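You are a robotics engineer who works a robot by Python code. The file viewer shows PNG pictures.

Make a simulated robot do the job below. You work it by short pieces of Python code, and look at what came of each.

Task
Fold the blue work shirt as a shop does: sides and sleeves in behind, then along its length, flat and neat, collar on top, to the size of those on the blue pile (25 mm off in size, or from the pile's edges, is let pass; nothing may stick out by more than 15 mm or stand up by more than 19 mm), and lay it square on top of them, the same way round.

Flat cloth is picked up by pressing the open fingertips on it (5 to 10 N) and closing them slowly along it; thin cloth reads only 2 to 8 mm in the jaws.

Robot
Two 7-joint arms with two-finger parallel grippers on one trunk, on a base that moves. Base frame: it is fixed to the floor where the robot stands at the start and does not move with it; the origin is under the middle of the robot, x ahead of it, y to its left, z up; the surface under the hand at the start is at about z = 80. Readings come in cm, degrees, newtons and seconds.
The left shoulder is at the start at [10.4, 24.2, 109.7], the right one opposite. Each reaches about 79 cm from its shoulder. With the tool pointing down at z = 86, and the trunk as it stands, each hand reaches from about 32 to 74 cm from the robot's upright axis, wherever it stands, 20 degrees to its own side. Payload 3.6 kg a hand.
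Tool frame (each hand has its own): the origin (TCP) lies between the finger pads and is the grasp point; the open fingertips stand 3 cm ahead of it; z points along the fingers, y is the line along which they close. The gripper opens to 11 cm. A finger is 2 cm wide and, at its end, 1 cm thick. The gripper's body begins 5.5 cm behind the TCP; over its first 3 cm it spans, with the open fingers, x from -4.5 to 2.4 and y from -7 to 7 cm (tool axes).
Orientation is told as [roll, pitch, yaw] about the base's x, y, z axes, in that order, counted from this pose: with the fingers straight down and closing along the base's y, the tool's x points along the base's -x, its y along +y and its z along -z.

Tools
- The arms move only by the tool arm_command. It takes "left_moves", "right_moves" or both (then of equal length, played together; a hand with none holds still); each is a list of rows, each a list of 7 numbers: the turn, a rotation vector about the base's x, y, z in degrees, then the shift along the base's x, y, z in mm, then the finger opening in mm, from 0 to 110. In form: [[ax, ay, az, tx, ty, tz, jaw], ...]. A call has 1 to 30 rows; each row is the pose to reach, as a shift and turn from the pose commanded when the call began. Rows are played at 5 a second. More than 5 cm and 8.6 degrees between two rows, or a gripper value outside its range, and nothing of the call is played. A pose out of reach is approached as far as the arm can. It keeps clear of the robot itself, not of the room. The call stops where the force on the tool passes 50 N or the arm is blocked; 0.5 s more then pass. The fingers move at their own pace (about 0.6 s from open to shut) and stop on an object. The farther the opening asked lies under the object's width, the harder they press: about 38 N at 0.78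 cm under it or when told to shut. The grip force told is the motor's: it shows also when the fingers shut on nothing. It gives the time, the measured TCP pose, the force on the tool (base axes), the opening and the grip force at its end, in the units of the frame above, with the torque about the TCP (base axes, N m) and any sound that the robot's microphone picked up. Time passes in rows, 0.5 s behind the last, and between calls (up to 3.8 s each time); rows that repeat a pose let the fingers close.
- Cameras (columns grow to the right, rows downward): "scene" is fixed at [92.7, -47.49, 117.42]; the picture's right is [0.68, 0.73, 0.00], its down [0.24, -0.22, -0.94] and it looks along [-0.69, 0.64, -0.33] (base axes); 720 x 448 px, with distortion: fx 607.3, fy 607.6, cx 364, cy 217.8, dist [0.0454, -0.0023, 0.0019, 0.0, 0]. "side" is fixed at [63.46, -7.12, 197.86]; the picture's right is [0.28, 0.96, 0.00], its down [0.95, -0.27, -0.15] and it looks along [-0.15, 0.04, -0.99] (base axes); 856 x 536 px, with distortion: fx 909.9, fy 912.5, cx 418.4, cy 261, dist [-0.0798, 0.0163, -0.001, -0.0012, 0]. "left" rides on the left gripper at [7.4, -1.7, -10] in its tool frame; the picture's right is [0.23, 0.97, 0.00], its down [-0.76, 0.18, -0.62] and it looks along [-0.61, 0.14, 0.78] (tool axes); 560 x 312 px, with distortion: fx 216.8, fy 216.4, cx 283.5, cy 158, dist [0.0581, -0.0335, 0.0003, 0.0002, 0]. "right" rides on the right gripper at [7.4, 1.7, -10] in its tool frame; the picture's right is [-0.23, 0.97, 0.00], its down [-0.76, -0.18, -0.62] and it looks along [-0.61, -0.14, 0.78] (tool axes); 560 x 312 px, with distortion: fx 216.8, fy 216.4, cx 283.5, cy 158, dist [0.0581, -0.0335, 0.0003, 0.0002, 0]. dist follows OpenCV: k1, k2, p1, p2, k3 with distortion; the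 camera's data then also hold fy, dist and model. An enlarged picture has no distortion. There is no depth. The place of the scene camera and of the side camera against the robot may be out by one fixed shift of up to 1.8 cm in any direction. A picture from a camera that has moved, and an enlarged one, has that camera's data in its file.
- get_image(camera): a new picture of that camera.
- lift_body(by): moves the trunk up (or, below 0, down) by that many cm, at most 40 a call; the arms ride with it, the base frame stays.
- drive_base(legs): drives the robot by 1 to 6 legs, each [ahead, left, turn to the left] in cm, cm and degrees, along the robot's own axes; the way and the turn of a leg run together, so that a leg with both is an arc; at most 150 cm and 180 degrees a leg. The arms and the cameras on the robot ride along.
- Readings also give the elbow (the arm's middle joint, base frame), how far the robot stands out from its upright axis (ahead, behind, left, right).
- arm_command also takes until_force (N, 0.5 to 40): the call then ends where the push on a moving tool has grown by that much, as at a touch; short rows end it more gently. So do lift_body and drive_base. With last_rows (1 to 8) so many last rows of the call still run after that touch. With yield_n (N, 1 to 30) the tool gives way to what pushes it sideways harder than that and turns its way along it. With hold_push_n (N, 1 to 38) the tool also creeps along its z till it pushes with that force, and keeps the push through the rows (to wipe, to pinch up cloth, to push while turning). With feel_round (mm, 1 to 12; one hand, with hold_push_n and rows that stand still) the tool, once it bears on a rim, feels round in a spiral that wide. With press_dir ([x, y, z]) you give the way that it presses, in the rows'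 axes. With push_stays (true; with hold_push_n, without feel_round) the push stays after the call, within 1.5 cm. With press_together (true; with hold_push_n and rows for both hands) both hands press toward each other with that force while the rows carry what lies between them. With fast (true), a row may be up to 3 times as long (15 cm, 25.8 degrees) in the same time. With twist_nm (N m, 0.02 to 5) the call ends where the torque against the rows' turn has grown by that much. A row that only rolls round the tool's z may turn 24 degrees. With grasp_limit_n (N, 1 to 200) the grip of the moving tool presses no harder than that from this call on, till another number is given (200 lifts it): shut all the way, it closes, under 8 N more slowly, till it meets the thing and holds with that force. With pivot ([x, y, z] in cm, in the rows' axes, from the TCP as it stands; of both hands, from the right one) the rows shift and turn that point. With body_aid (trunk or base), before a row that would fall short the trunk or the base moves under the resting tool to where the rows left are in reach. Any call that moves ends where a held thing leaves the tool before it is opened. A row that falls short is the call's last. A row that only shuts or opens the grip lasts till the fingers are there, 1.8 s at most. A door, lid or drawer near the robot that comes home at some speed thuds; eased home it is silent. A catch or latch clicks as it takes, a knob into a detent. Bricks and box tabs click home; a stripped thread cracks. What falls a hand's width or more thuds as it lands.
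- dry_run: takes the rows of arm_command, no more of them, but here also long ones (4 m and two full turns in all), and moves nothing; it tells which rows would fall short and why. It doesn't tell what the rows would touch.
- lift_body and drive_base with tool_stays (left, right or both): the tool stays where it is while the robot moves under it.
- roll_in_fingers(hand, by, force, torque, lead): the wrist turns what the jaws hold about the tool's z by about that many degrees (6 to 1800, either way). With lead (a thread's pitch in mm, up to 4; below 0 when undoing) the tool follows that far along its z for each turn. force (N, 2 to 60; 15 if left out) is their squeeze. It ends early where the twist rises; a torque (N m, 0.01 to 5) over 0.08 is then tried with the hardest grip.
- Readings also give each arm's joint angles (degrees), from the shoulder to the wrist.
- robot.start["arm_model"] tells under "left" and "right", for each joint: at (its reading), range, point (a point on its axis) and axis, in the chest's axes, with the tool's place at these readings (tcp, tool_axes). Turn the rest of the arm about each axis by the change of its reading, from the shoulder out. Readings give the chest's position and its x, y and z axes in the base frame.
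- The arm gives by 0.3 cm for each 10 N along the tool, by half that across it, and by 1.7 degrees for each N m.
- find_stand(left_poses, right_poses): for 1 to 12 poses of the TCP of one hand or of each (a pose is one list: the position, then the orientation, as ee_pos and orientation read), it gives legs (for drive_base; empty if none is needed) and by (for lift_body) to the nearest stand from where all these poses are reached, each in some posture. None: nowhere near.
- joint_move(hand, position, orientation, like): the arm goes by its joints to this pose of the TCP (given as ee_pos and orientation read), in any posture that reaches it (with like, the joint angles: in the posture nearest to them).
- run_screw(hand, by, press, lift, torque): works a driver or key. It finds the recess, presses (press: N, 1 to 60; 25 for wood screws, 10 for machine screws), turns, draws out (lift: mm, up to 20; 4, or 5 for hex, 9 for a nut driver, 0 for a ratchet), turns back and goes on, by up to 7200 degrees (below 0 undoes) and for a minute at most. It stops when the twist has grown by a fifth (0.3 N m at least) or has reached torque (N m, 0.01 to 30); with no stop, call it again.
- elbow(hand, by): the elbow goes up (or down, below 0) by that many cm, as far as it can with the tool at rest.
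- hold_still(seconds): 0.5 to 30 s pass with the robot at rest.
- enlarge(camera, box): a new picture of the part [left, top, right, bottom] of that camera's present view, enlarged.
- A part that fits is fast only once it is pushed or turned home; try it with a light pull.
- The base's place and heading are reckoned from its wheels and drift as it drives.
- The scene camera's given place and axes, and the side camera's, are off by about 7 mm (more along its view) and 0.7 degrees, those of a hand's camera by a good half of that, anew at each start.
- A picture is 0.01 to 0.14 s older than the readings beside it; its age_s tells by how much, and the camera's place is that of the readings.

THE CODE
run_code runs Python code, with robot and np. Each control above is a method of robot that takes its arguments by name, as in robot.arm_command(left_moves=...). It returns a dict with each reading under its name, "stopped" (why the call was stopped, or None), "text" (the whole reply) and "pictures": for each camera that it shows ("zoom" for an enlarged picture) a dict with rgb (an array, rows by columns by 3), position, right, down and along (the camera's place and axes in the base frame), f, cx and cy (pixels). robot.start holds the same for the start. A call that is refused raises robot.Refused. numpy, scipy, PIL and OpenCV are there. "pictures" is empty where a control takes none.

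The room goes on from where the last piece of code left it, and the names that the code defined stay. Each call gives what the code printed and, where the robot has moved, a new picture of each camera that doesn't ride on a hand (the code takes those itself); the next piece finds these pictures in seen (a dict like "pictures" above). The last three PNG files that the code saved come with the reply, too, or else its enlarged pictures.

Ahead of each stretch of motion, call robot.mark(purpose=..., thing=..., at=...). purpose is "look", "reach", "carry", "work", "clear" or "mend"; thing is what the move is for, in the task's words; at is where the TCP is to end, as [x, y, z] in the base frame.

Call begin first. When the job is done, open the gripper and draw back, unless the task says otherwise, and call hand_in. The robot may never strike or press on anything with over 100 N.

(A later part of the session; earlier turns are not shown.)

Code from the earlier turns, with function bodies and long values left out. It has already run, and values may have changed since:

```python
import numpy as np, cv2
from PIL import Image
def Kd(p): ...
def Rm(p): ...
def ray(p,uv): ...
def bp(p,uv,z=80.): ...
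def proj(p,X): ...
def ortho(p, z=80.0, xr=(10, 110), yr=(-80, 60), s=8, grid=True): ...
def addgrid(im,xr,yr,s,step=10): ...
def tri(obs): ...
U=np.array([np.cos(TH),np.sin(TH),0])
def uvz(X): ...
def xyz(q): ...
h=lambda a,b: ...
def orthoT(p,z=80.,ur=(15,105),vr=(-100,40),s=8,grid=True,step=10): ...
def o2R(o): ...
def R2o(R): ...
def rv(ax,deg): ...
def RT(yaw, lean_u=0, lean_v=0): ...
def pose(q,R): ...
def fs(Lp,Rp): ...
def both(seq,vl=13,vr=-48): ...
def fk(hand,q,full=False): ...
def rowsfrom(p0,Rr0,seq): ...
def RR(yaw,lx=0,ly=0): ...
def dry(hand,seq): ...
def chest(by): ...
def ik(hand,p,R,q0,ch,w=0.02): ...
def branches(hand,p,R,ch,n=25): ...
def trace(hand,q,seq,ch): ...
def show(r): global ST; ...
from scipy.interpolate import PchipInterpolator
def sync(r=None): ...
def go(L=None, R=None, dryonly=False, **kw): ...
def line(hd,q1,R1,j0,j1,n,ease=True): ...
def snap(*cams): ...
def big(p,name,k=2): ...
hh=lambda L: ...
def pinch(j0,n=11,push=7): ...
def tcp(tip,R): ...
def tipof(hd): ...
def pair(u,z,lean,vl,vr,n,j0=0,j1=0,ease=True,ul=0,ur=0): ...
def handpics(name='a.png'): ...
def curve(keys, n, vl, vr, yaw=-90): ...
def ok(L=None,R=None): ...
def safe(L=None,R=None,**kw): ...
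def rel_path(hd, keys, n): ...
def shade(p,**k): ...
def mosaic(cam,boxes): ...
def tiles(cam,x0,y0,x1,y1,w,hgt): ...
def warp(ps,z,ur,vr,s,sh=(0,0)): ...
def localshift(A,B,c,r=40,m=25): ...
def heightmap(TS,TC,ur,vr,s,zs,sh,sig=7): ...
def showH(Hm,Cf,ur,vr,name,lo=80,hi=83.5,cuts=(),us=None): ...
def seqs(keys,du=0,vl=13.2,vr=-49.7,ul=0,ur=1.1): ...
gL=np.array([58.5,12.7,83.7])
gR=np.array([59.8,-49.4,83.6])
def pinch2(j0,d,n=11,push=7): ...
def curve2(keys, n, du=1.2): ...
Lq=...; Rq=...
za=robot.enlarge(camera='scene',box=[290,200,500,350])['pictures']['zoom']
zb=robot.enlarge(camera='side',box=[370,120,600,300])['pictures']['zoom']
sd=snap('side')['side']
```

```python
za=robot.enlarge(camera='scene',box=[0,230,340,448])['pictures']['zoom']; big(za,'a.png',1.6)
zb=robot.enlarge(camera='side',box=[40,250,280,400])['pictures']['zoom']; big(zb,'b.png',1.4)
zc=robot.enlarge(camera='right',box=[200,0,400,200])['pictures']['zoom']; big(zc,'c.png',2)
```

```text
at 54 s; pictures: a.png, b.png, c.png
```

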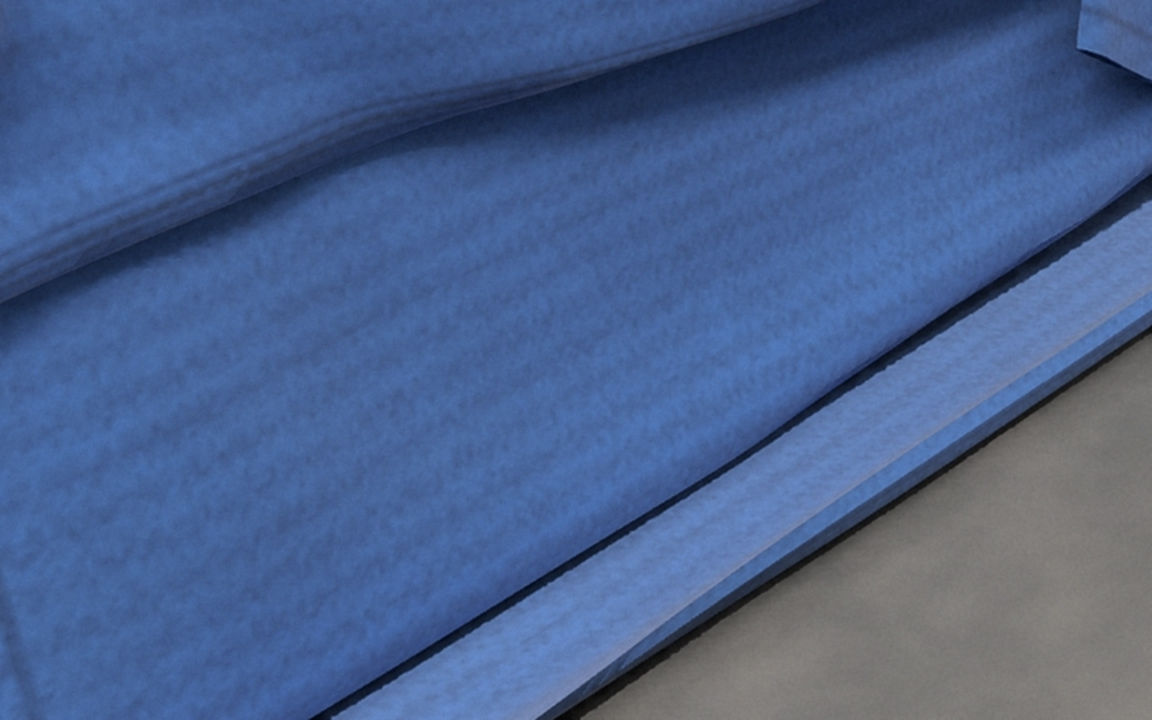

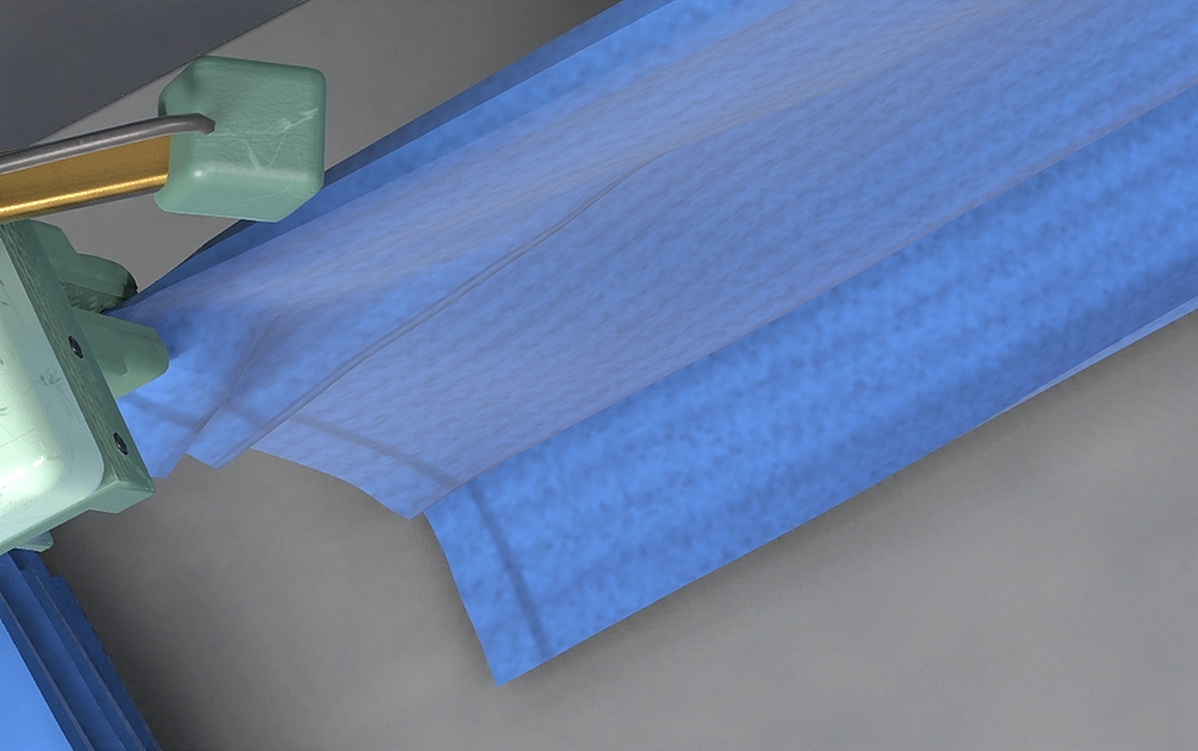

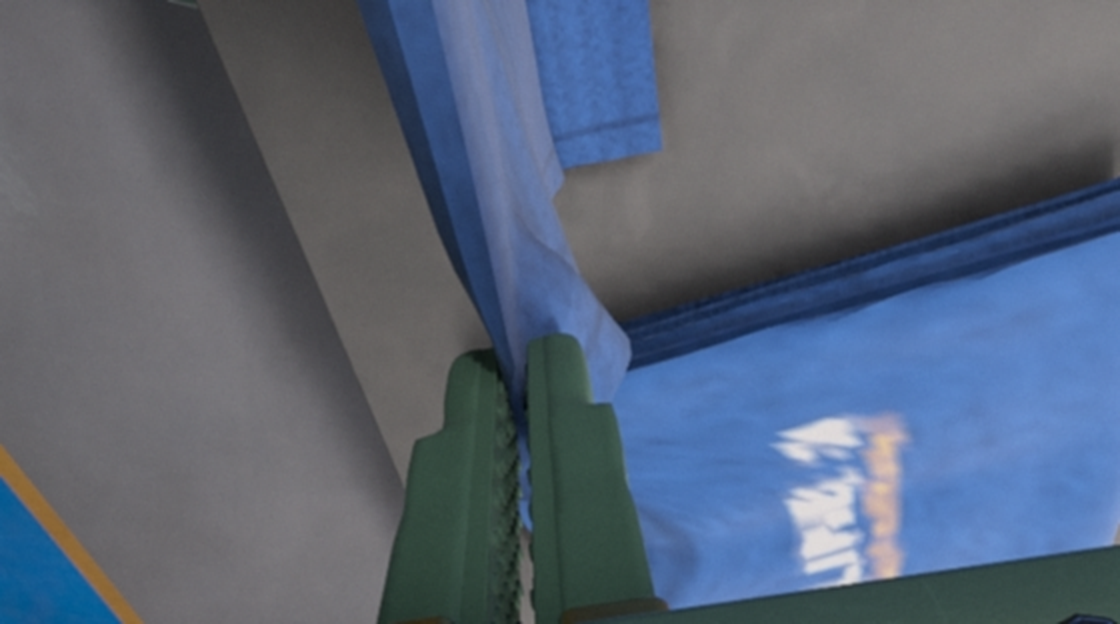

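```python
za=robot.enlarge(camera='scene',box=[290,200,500,350])['pictures']['zoom']; zb=robot.enlarge(camera='side',box=[370,120,600,300])['pictures']['zoom']
OFF=np.array([-1.2,-0.4,0])
def shifted(p,d):
    q=dict(p); q['position']=np.array(p['position'])+xyz(d); q.pop('hp',None); return q
def cal(p,cam):
    return shifted(p,OFF if cam=='side' else OFF+np.array([8/14,3.5/14,0]))
A_=cal(za,'scene'); B_=cal(zb,'side')
for n,a,b in [('far tip',(530,331),(596,197)),('far low corner',(234,211),(208,317)),('far armpit',(257,13),(250,227)),('near low corner',(526,662),(341,657)),('near armpit',(413,577),(322,503)),('near tip',(936,508),(768,611)),('near shoulder seam',(722,273),(880,75))]:
    X,e=tri([(A_,np.array(a)/1.6),(B_,np.array(b)/1.4)]); print(n,uvz(X),e)
for top,l in [((55,131),-25),((55,132),-35),((52,131),-20)]:
    Lq,Rq=curve2([(0,33.3,104.3,0,0,13.1,-49.8),(3,34,109,0,0,13.1,-49.8),(8,43,119,l/2,0,13.1,-49.8),(14,top[0],top[1],l,0,13.1,-49.8),(26,32,107,0,0,13.1,-49.8)],26)
    print(top,l,ok(Lq,Rq))
```

```text
far tip [36.58  1.56 81.84] [0.01, 0.01]
far low corner [ 36.08 -11.65  89.85] [0.04, 0.04]
far armpit [35.4  -9.77 94.56] [0.08, 0.08]
near low corner [ 45.58 -12.25  80.23] [0.02, 0.02]
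near armpit [ 40.96 -10.52  80.36] [0.02, 0.02]
near tip [50.59  0.2  80.72] [0.04, 0.04]
near shoulder seam [37.13 11.88 80.32] [0.15, 0.15]
(55, 131) -25 every row is in reach
(55, 132) -35 every row is in reach
(52, 131) -20 every row is in reach
at 54 s; pictures: scene, side, 161_zoom.png, 162_zoom.png
```

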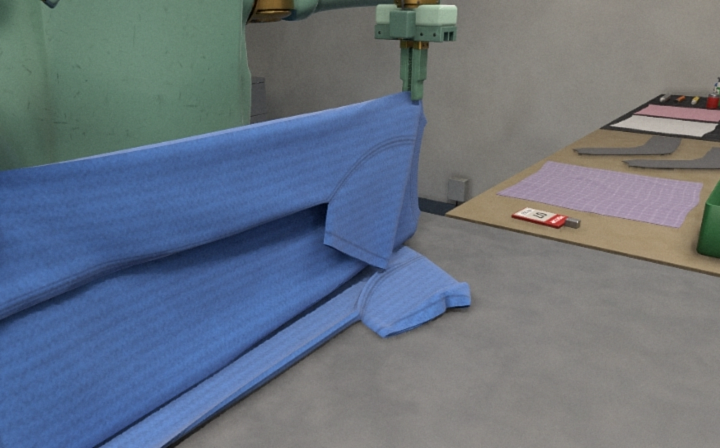

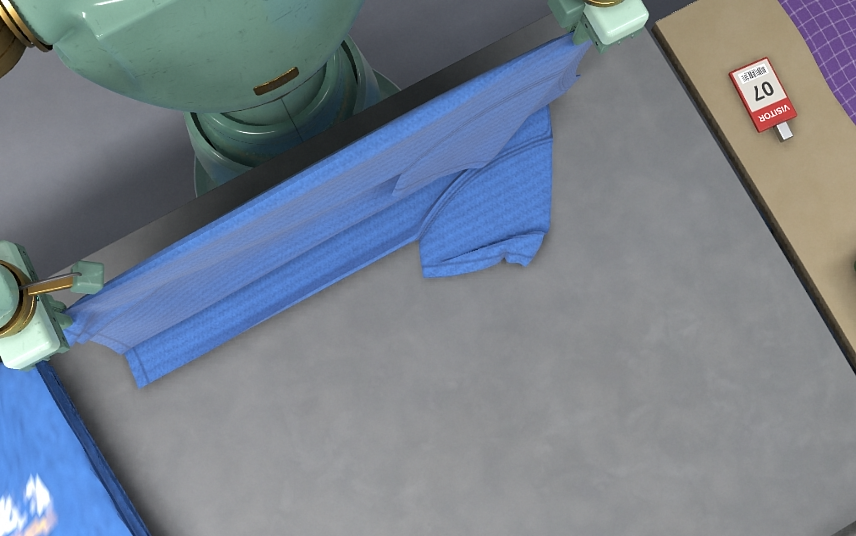

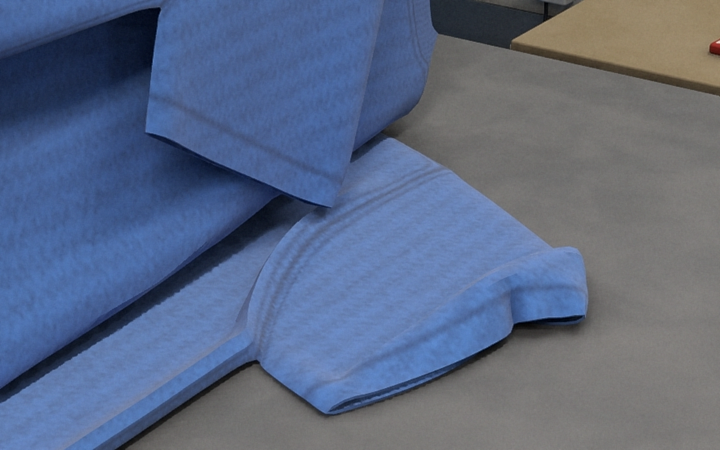

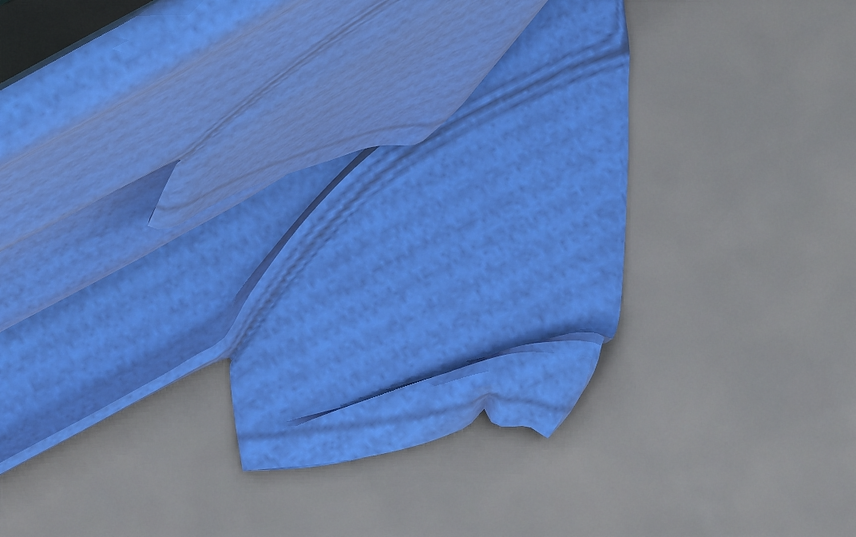

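```python
def curve3(keys,n):
    # keys: (t,u,z,lean,jaw,vl,vr,du)
    k=np.array(keys,float); f=PchipInterpolator(k[:,0],k[:,1:],axis=0); Ls=[];Rs=[]
    for i in range(1,n+1):
        u,z,l,j,vl,vr,du=f(k[0,0]+(k[-1,0]-k[0,0])*i/n); R=RT(-90,l); j=float(np.clip(j,0,110))
        Ls.append((tcp((u,vl,z),R),R,j)); Rs.append((tcp((u+du,vr,z),R),R,j))
    return Ls,Rs
vl,vr=13.1,-49.8
Lq,Rq=curve3([(0,33.3,104.3,0,0,vl,vr,1.2),(3,34.5,108.5,0,0,vl,vr,1),(9,44,119,-10,0,vl,vr,.5),(15,55,129.5,-22,0,vl,vr,0),(18,58.5,131.8,-25,0,vl,vr,0)],18)
robot.mark(purpose='mend',thing='blue work shirt: pleat in the near sleeve',at=[float(a) for a in xyz(Lq[-1][0])])
r=safe(Lq,Rq)
Q=handpics()
za=robot.enlarge(camera='scene',box=[380,130,680,380])['pictures']['zoom']; big(za,'b.png',1.5)
```

```text
stopped None clock 58.5
left uvz [ 57.13  13.12 134.22] ori [24.7, 0.0, -78.4] F [-0.4  -1.45 -1.2 ] gap 0.42 grip 6.7 q [ 127.   42.  -75.   74.  142. -139.   -5.]
right uvz [ 57.14 -49.79 134.18] ori [24.7, -0.3, -77.9] F [-0.08  0.12  1.5 ] gap 0.42 grip 6.2 q [ 137.   43.  -92.   73. -126.  125. -104.]
base [  1.91 -18.01] 11.9 chest [10.61, -16.35, 120.19]
at 60 s; pictures: scene, side, a.png, b.png
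```

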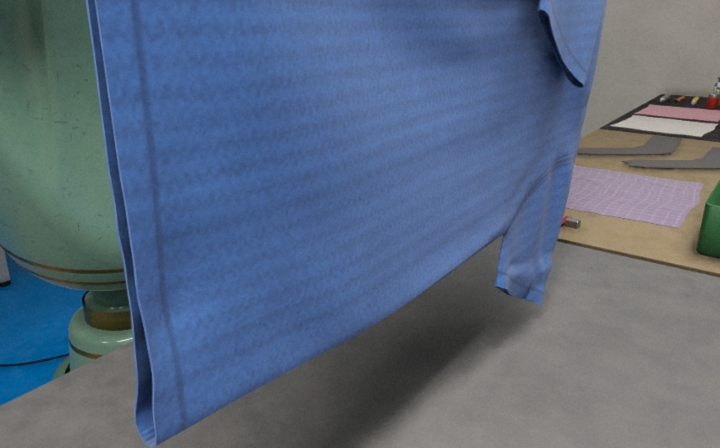

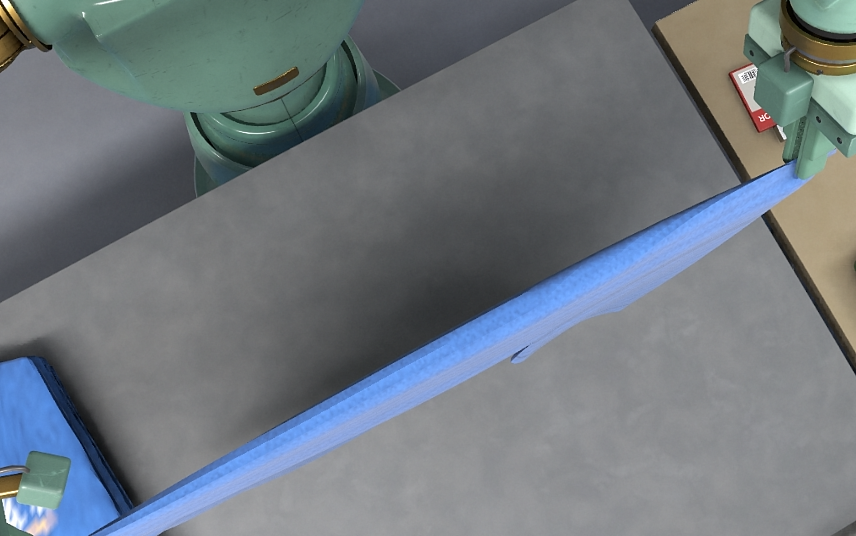

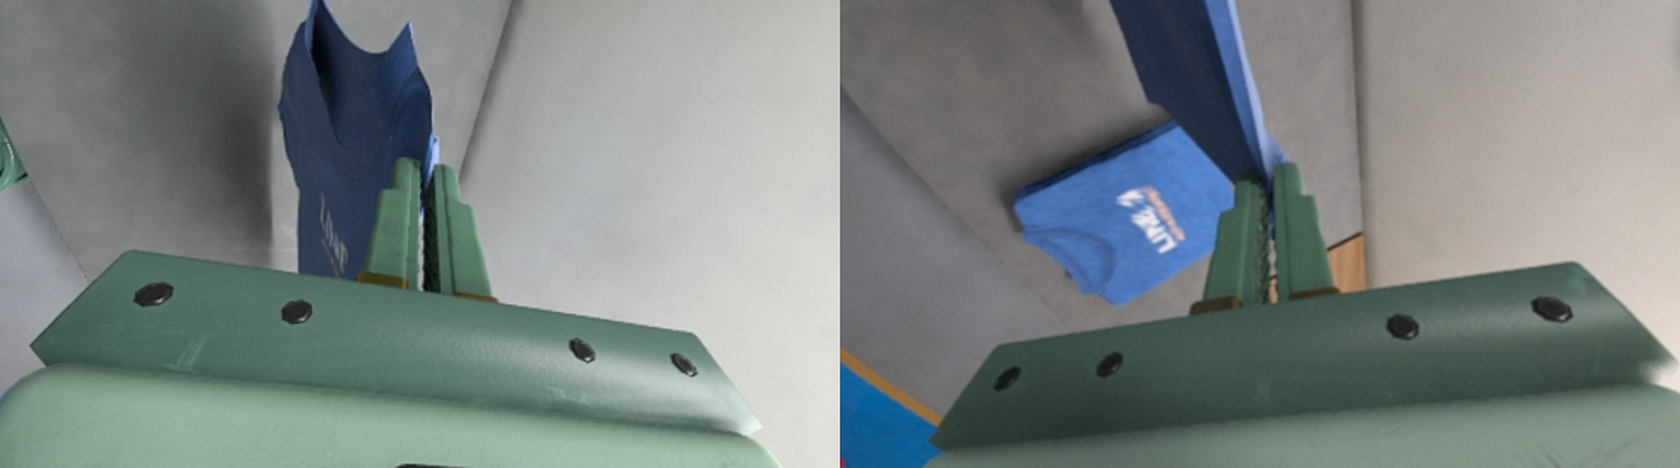

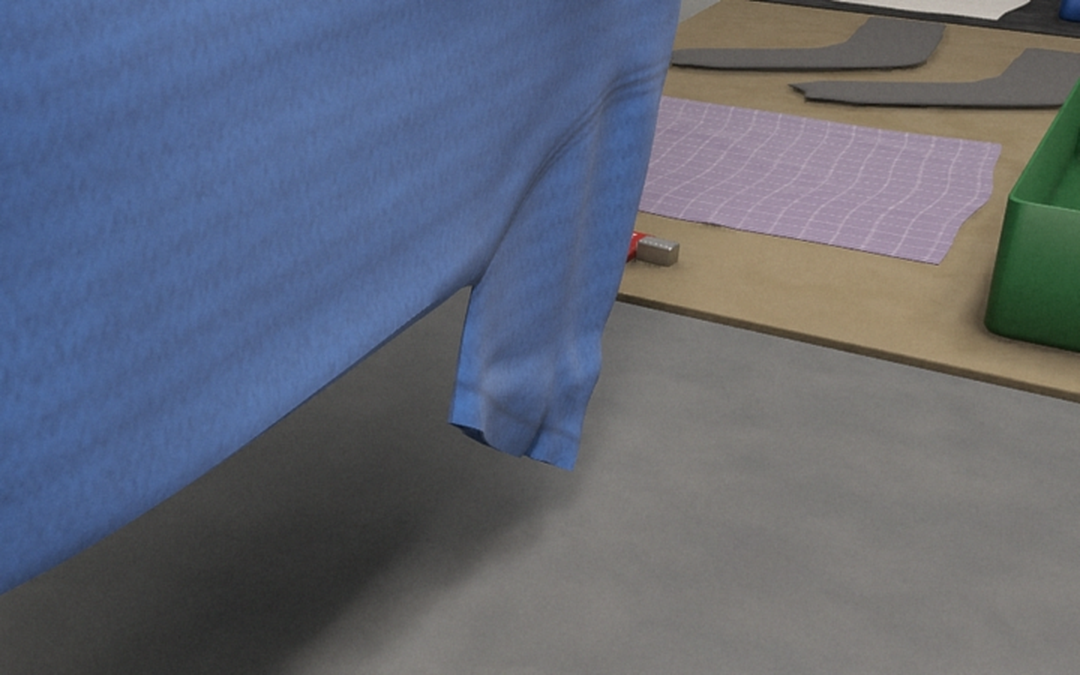

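```python
def onplane(p,px,axis,val):
    v=uvz(ray(p,[px])[0]); o=uvz(p['position']); t=(val-o[axis])/v[axis]; return o+t*v
sc=cal(snap('scene')['scene'],'scene')
za=robot.enlarge(camera='scene',box=[450,210,610,320])['pictures']['zoom']; big(za,'a.png',1.5)
for n,px,v in [('tip',(543,303),1.3),('low corner',(496,286),-12),('armpit',(503,236),-10.3),('hem corner',(150,446),-51.3)]:
    print(n,onplane(sc,px,1,v))
```

```text
tip [59.63  1.3  83.38]
low corner [ 58.86 -12.    90.59]
armpit [ 58.52 -10.3   95.41]
hem corner [ 57.33 -51.3   96.84]
at 60 s; pictures: a.png
```

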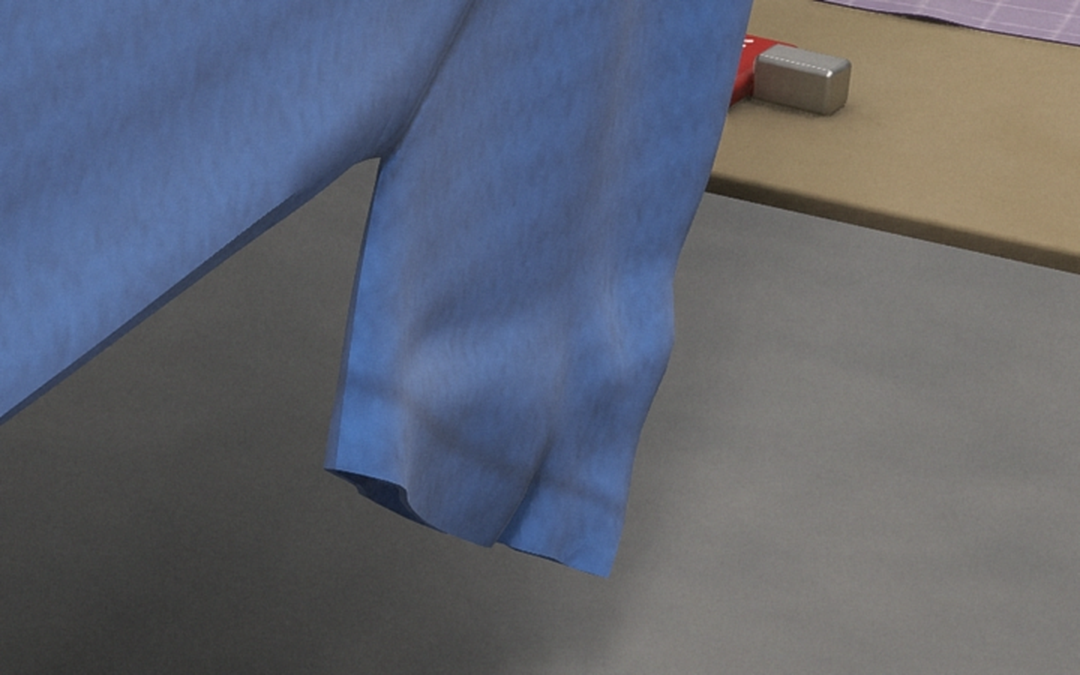

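```python
Lq,Rq=curve3([(0,58.5,131.8,-25,0,vl,vr,0),(2.5,57.3,128.9,-24,0,vl,vr,0),(5.5,52.8,126.3,-20,0,vl,vr,0),(12,43.6,117,-10,0,vl,vr,0),(15,39.3,114.3,-5,0,vl,vr,0),(20,33,107.8,3,0,vl,vr,0),(22,31.8,106.5,5,0,vl,vr,0)],22)
robot.mark(purpose='work',thing='blue work shirt: near side and sleeve',at=[float(a) for a in xyz(Lq[-1][0])])
r=safe(Lq,Rq)
if r:
    Q=handpics()
    za=robot.enlarge(camera='scene',box=[280,190,540,360])['pictures']['zoom']; big(za,'b.png',1.5)
    sd=cal(snap('side')['side'],'side'); Image.fromarray(orthoT(sd,z=80.4,ur=(20,65),vr=(-60,25),s=14,step=5)).save('c.png')
```

```text
stopped None clock 64.4
left uvz [ 31.94  13.13 109.23] ori [-5.3, -0.1, -78.3] F [-0.45 -1.64  0.  ] gap 0.42 grip 6.8 q [ 118.   80.  -92.  138.  156. -127.   16.]
right uvz [ 31.97 -49.78 109.18] ori [-5.0, 0.0, -77.9] F [-0.05  1.24 -0.9 ] gap 0.42 grip 6.1 q [ 119.   80.  -94.  138. -115.  127.  -76.]
base [  1.91 -18.01] 11.9 chest [10.6, -16.36, 120.19]
at 66 s; pictures: scene, side, a.png, b.png, c.png
```

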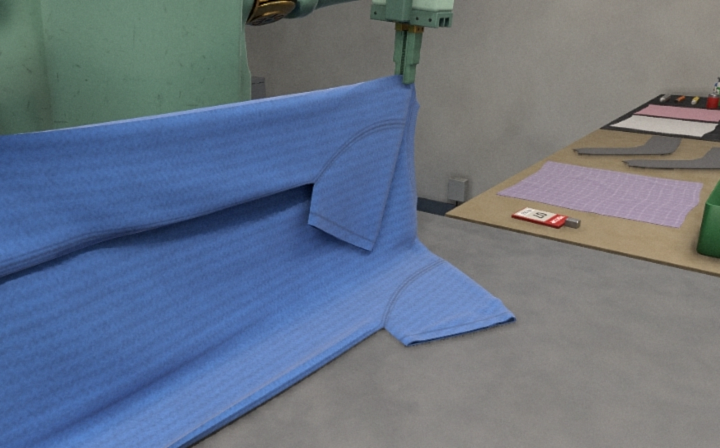

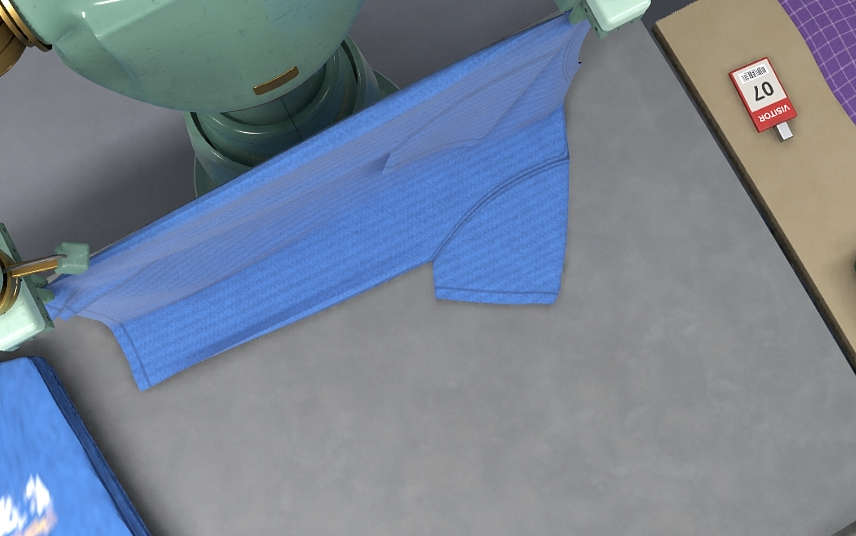

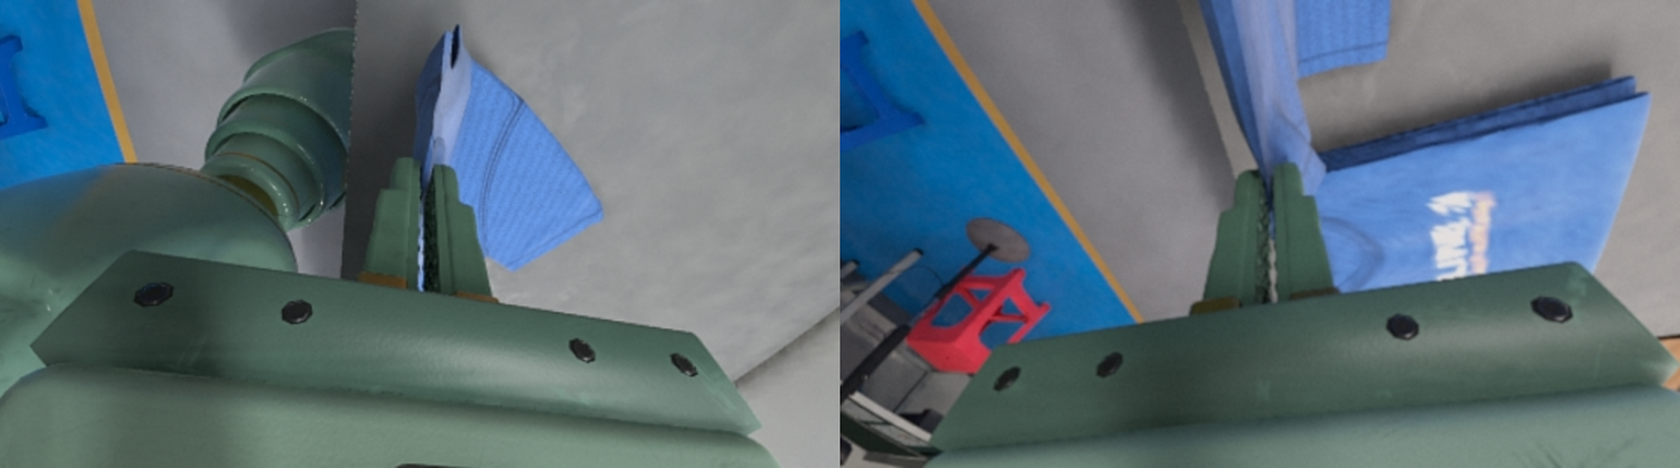

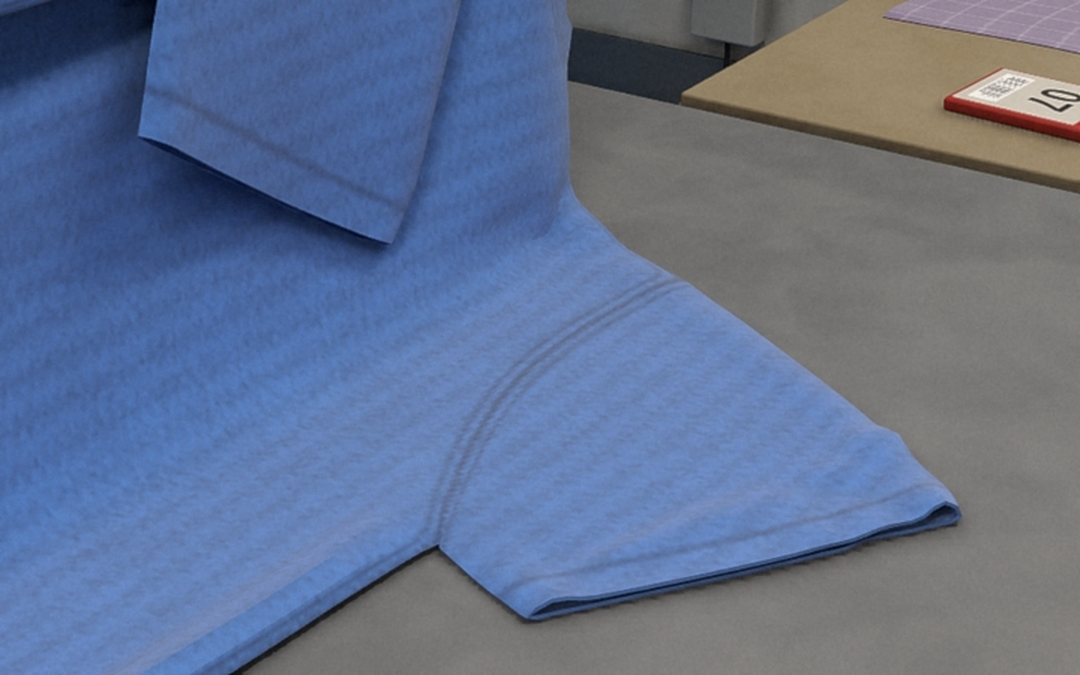

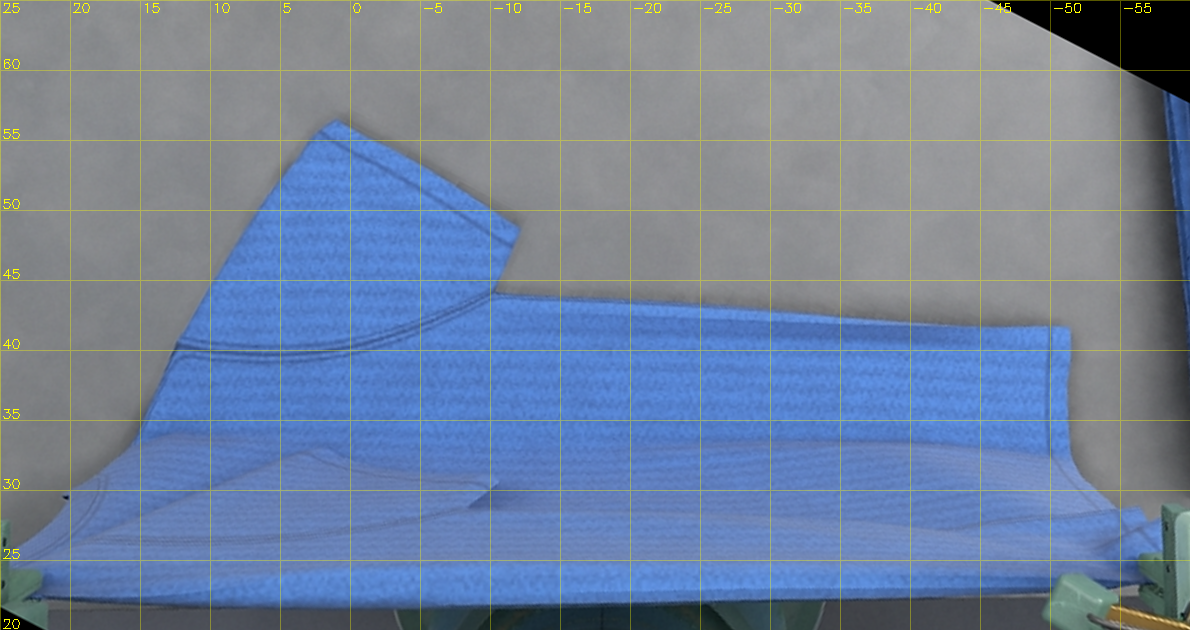

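```python
keys=[(0,31.8,106.5,5,0,vl,vr,0),(2,33.3,104.3,4,0,vl,vr,0),(4,35.4,102.9,2,0,vl,vr,0),(6.5,39,101.5,0,0,vl,vr,-.2),(9,42.6,99.3,0,0,vl,vr,-.4),(13,47,94.5,-2,0,vl,vr,-.5),(16,49.7,90.7,-3,0,vl,vr,-.5),(18.5,53,88.4,0,0,vl,vr,-.5),(21.5,56,85,6,0,vl,vr,-.5),(24,57.9,82.3,12,0,vl,vr,-.5),(26,58.3,81.4,14,0,vl,vr,-.5)]
Lq,Rq=curve3(keys,26)
robot.mark(purpose='work',thing='blue work shirt: far side and sleeve',at=[float(a) for a in xyz(Lq[-1][0])])
r=safe(Lq,Rq)
if r:
    Q=handpics()
    sd=cal(snap('side')['side'],'side'); Image.fromarray(orthoT(sd,z=81,ur=(20,70),vr=(-60,25),s=14,step=5)).save('c.png')
```

```text
stopped None clock 71.4
left uvz [58.89 13.08 84.02] ori [-14.3, 0.0, -78.5] F [-0.2  -0.98  0.2 ] gap 0.42 grip 6.6 q [  80.   29.  -90.   46.  122. -105.  -40.]
right uvz [ 58.4  -49.81  84.03] ori [-14.1, 0.1, -78.0] F [-0.05  0.73 -1.1 ] gap 0.42 grip 6.0 q [  86.   30. -105.   48. -109.   97. -103.]
base [  1.91 -18.01] 11.9 chest [10.65, -16.34, 120.04]
at 71 s; pictures: scene, side, a.png, c.png
```

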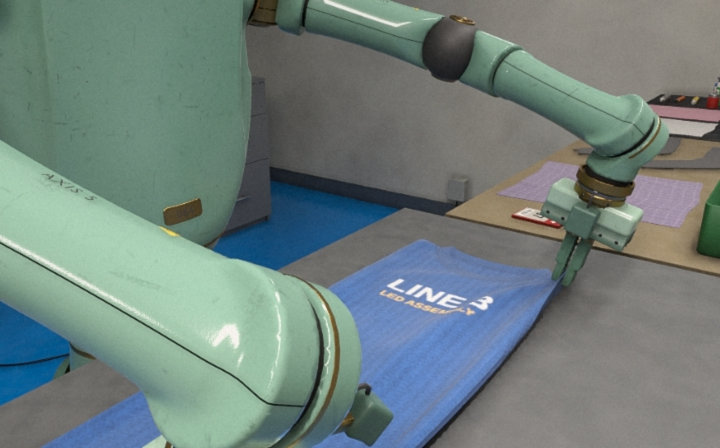

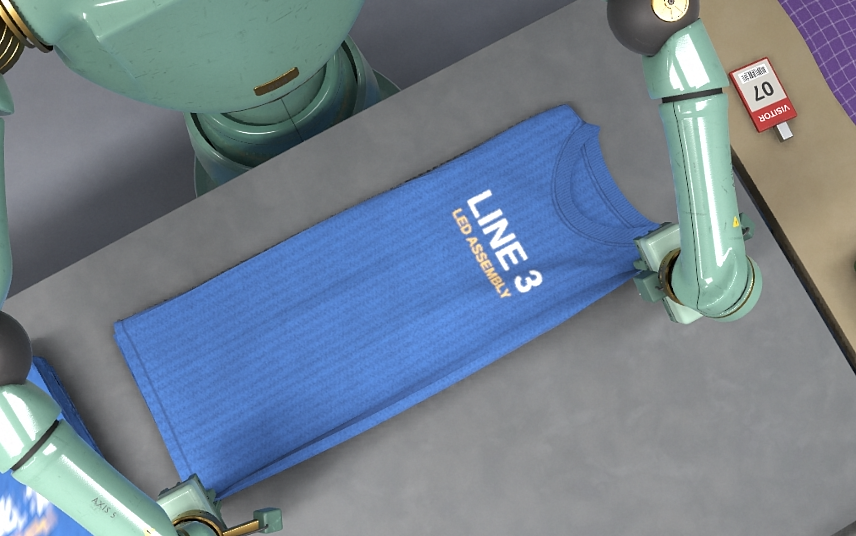

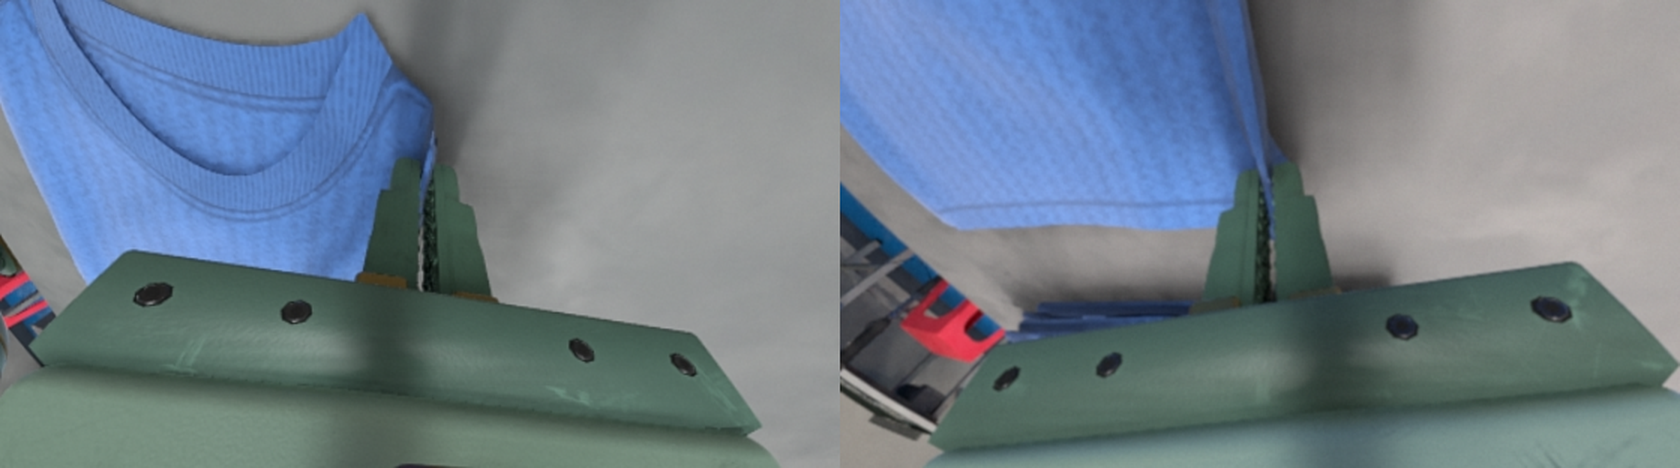

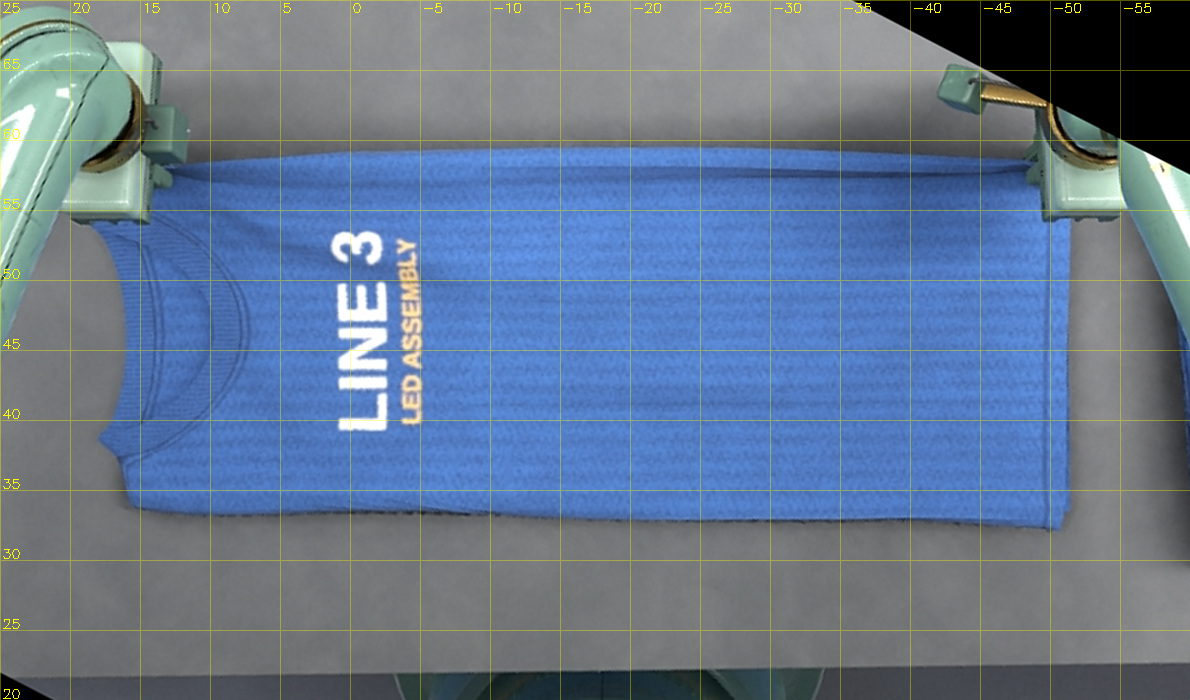

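```python
keys=[(0,58.3,81.4,14,4,vl,vr,-.5),(2,59.0,81.4,14,16,vl,vr,-.5),(4,60.7,81.6,9,22,vl,vr,-.5),(6,62.3,82.6,3,24,vl,vr,-.5),(8,63,85,0,26,vl,vr,-.5),(11,61,91,0,40,vl,vr,-.5)]
Lq,Rq=curve3(keys,11)
robot.mark(purpose='clear',thing='blue work shirt',at=[float(a) for a in xyz(Lq[-1][0])])
r=safe(Lq,Rq)
if r:
    Q=handpics()
    sd=cal(snap('side')['side'],'side'); Image.fromarray(orthoT(sd,z=81,ur=(20,70),vr=(-60,25),s=14,step=5)).save('c.png')
```

```text
stopped None clock 74.1
left uvz [60.89 13.14 93.69] ori [-0.4, 0.1, -78.2] F [-0.25  0.26 -0.1 ] gap 4.03 grip 0.0 q [  90.   41.  -90.   68.  118. -100.  -31.]
right uvz [ 60.44 -49.83  93.65] ori [-0.3, -0.2, -78.1] F [-0.24 -0.15 -0.2 ] gap 4.03 grip 0.1 q [  97.   41. -102.   70. -114.   93.  -89.]
base [  1.9  -18.01] 11.9 chest [10.63, -16.36, 120.1]
at 74 s; pictures: scene, side, a.png, c.png
```

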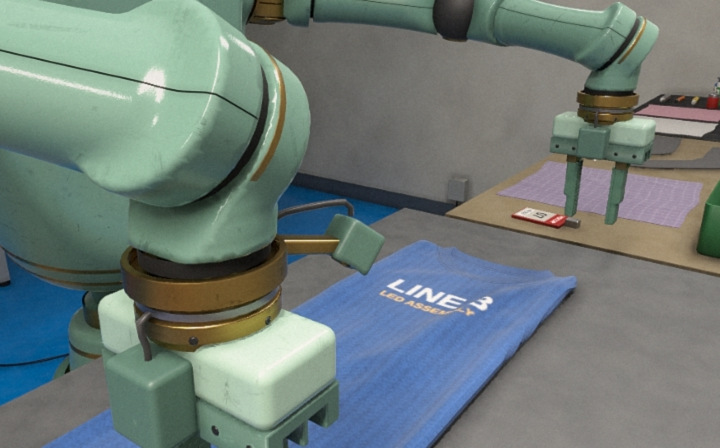

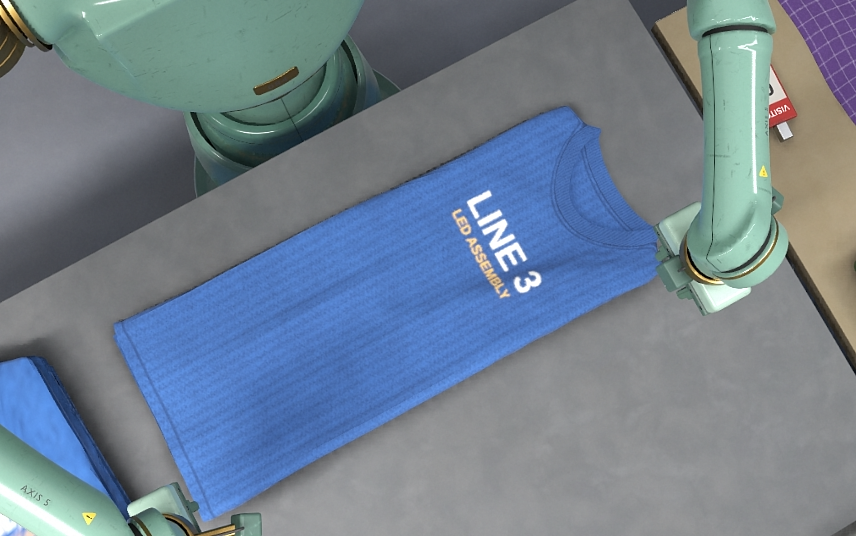

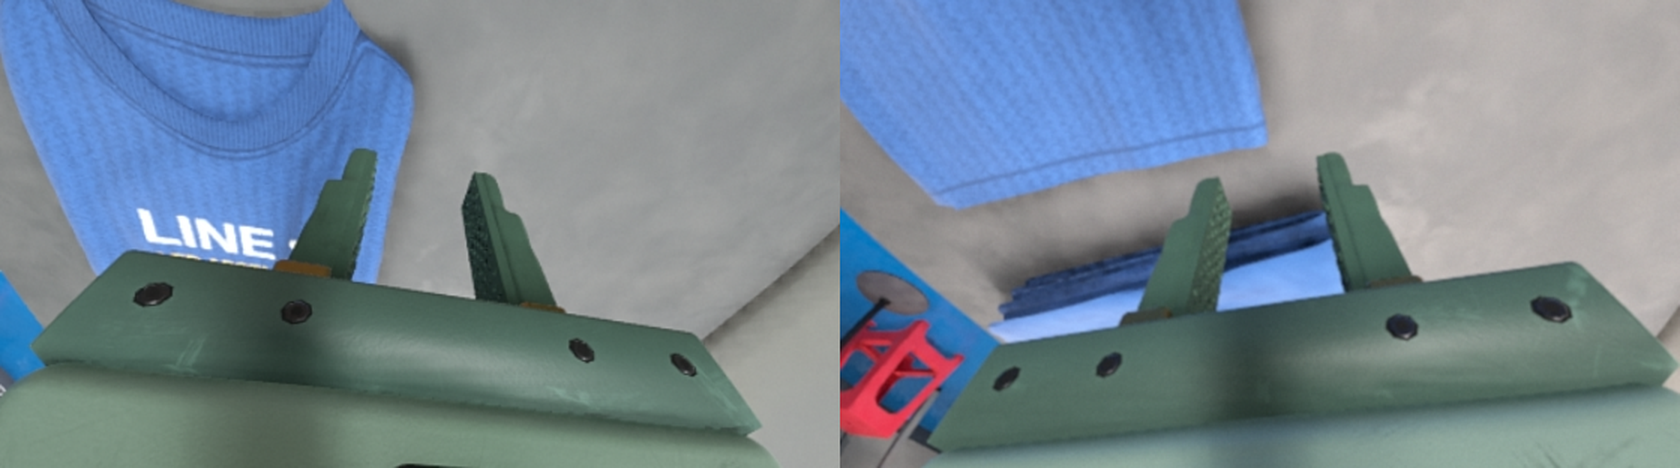

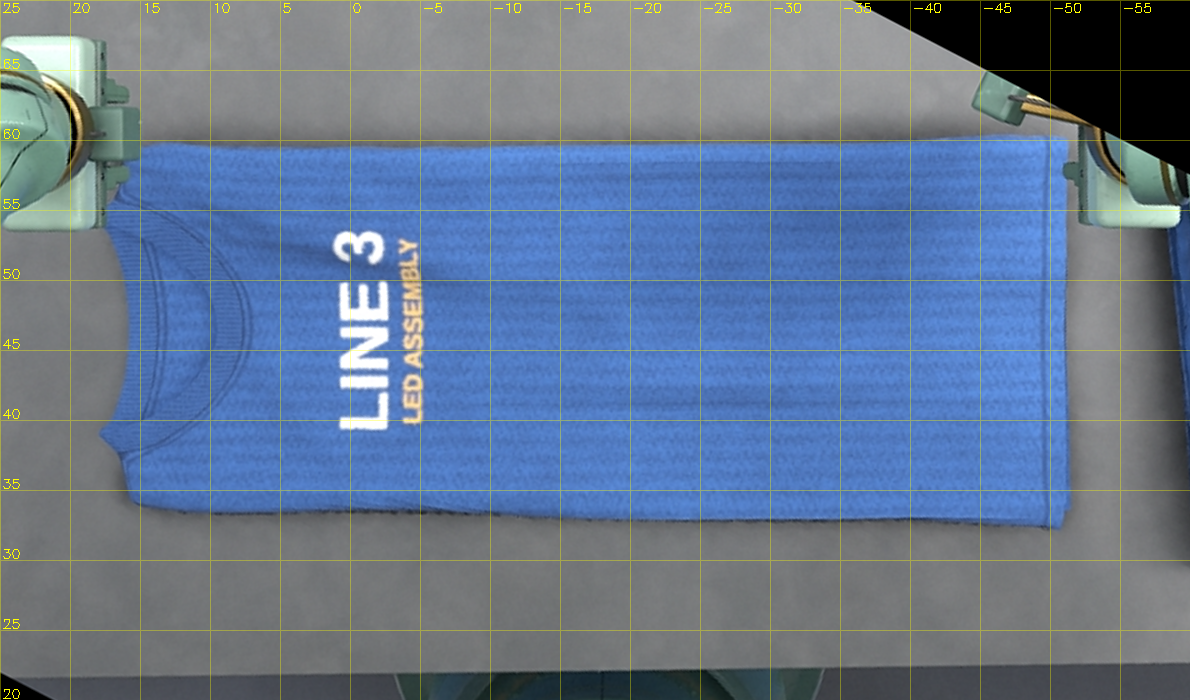

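```python
def heightmap2(TS,TC,ur,vr,s,zs,sig=7):
    TS=[cal(p,'side') for p in TS]; TC=[cal(p,'scene') for p in TC]
    return heightmap(TS,TC,ur,vr,s,zs,(0,0),sig)
TS=tiles('side',280,90,680,420,214,134); TC=tiles('scene',280,230,600,448,180,112)
ur=(28,66); vr=(-25,22)
Hm,Cf=heightmap2(TS,TC,ur,vr,14,np.arange(79.8,84.3,0.1),6)
showH(Hm,Cf,ur,vr,'a.png',cuts=(13,10,5,0,-6,-10,-14,-18))
za=robot.enlarge(camera='scene',box=[310,220,610,420])['pictures']['zoom']; big(za,'b.png',1.6)
```

```text
u      31   32   33   34   35   36   37   38   39   40   41   42   43   44   45   46   47   48   49   50   51   52   53   54   55   56   57   58   59   60   61   62
  13  3.1  2.8  0.5  1.3  1.2 -0.2  0.8    -  1.6    -    -    -  0.3  0.3  0.3  0.3  0.2  0.2  0.2  0.2  1.6    -    -    -    -    -    -    -  1.3  0.9  0.8 -0.2
  10  2.0  3.8  0.4  1.2  1.3  2.5  3.3  2.3  2.1    -  1.2  1.2    -    -  2.5 -0.2 -0.2    -    -    -    -    -  0.7  1.4 -0.2    -  1.2  1.6  1.5  0.6    - -0.2
   5    -    -  0.7  1.4  4.2  1.3  3.8  2.3  2.2  3.6 -0.1  3.6    -  1.4  1.3  1.3  1.3  1.3  1.3  1.2  1.1    -  2.0 -0.1  1.7  1.2  1.2  1.3  1.5  0.5  2.0 -0.2
   0  2.4  0.6    -  0.4  0.4  0.3  1.7  1.6  1.4  1.3  1.3  1.3  1.3  1.2  1.3  1.2  1.2  1.2  1.2  1.2  2.7    -  2.4  2.1  1.3  1.3  1.2  2.9  0.8  0.8    - -0.2
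  -6  3.2    -  1.1  2.0  2.1  2.1  1.6  1.3  1.3  1.4  1.5  1.4  1.4  1.3  1.3  1.3  1.2  1.3  1.3  2.7    -  2.5  1.8  1.1  0.9  0.9  1.3  1.7  0.9  0.9    -  3.2
 -10  1.1    -  0.8  1.7  2.0  1.6  1.3  1.1  1.0  1.0  1.0  1.1  1.2  1.3  1.3  1.3  1.4  1.5  0.8  0.7  2.5  2.3  1.9  1.0  0.8  0.9  2.8  1.7  0.8  0.9    - -0.2
 -14    -    -  2.8  1.4  1.7  1.4  4.1  1.0  4.0  1.0  1.0  1.2  1.3  1.2  1.2  1.2  1.4  2.9  4.2  2.3  2.2    -    -  1.0  0.8  1.2  1.2  1.7  0.9  0.9  1.2 -0.2
 -18    -    -    -    -    -    -  4.2    -  0.5  1.8  1.8    -  3.6  1.2  1.1  1.1    - -0.2  1.9  1.9  1.8  1.7    -    -  1.1    -  3.0  1.8  1.0  1.2    -  3.8
at 74 s; pictures: a.png, b.png
```

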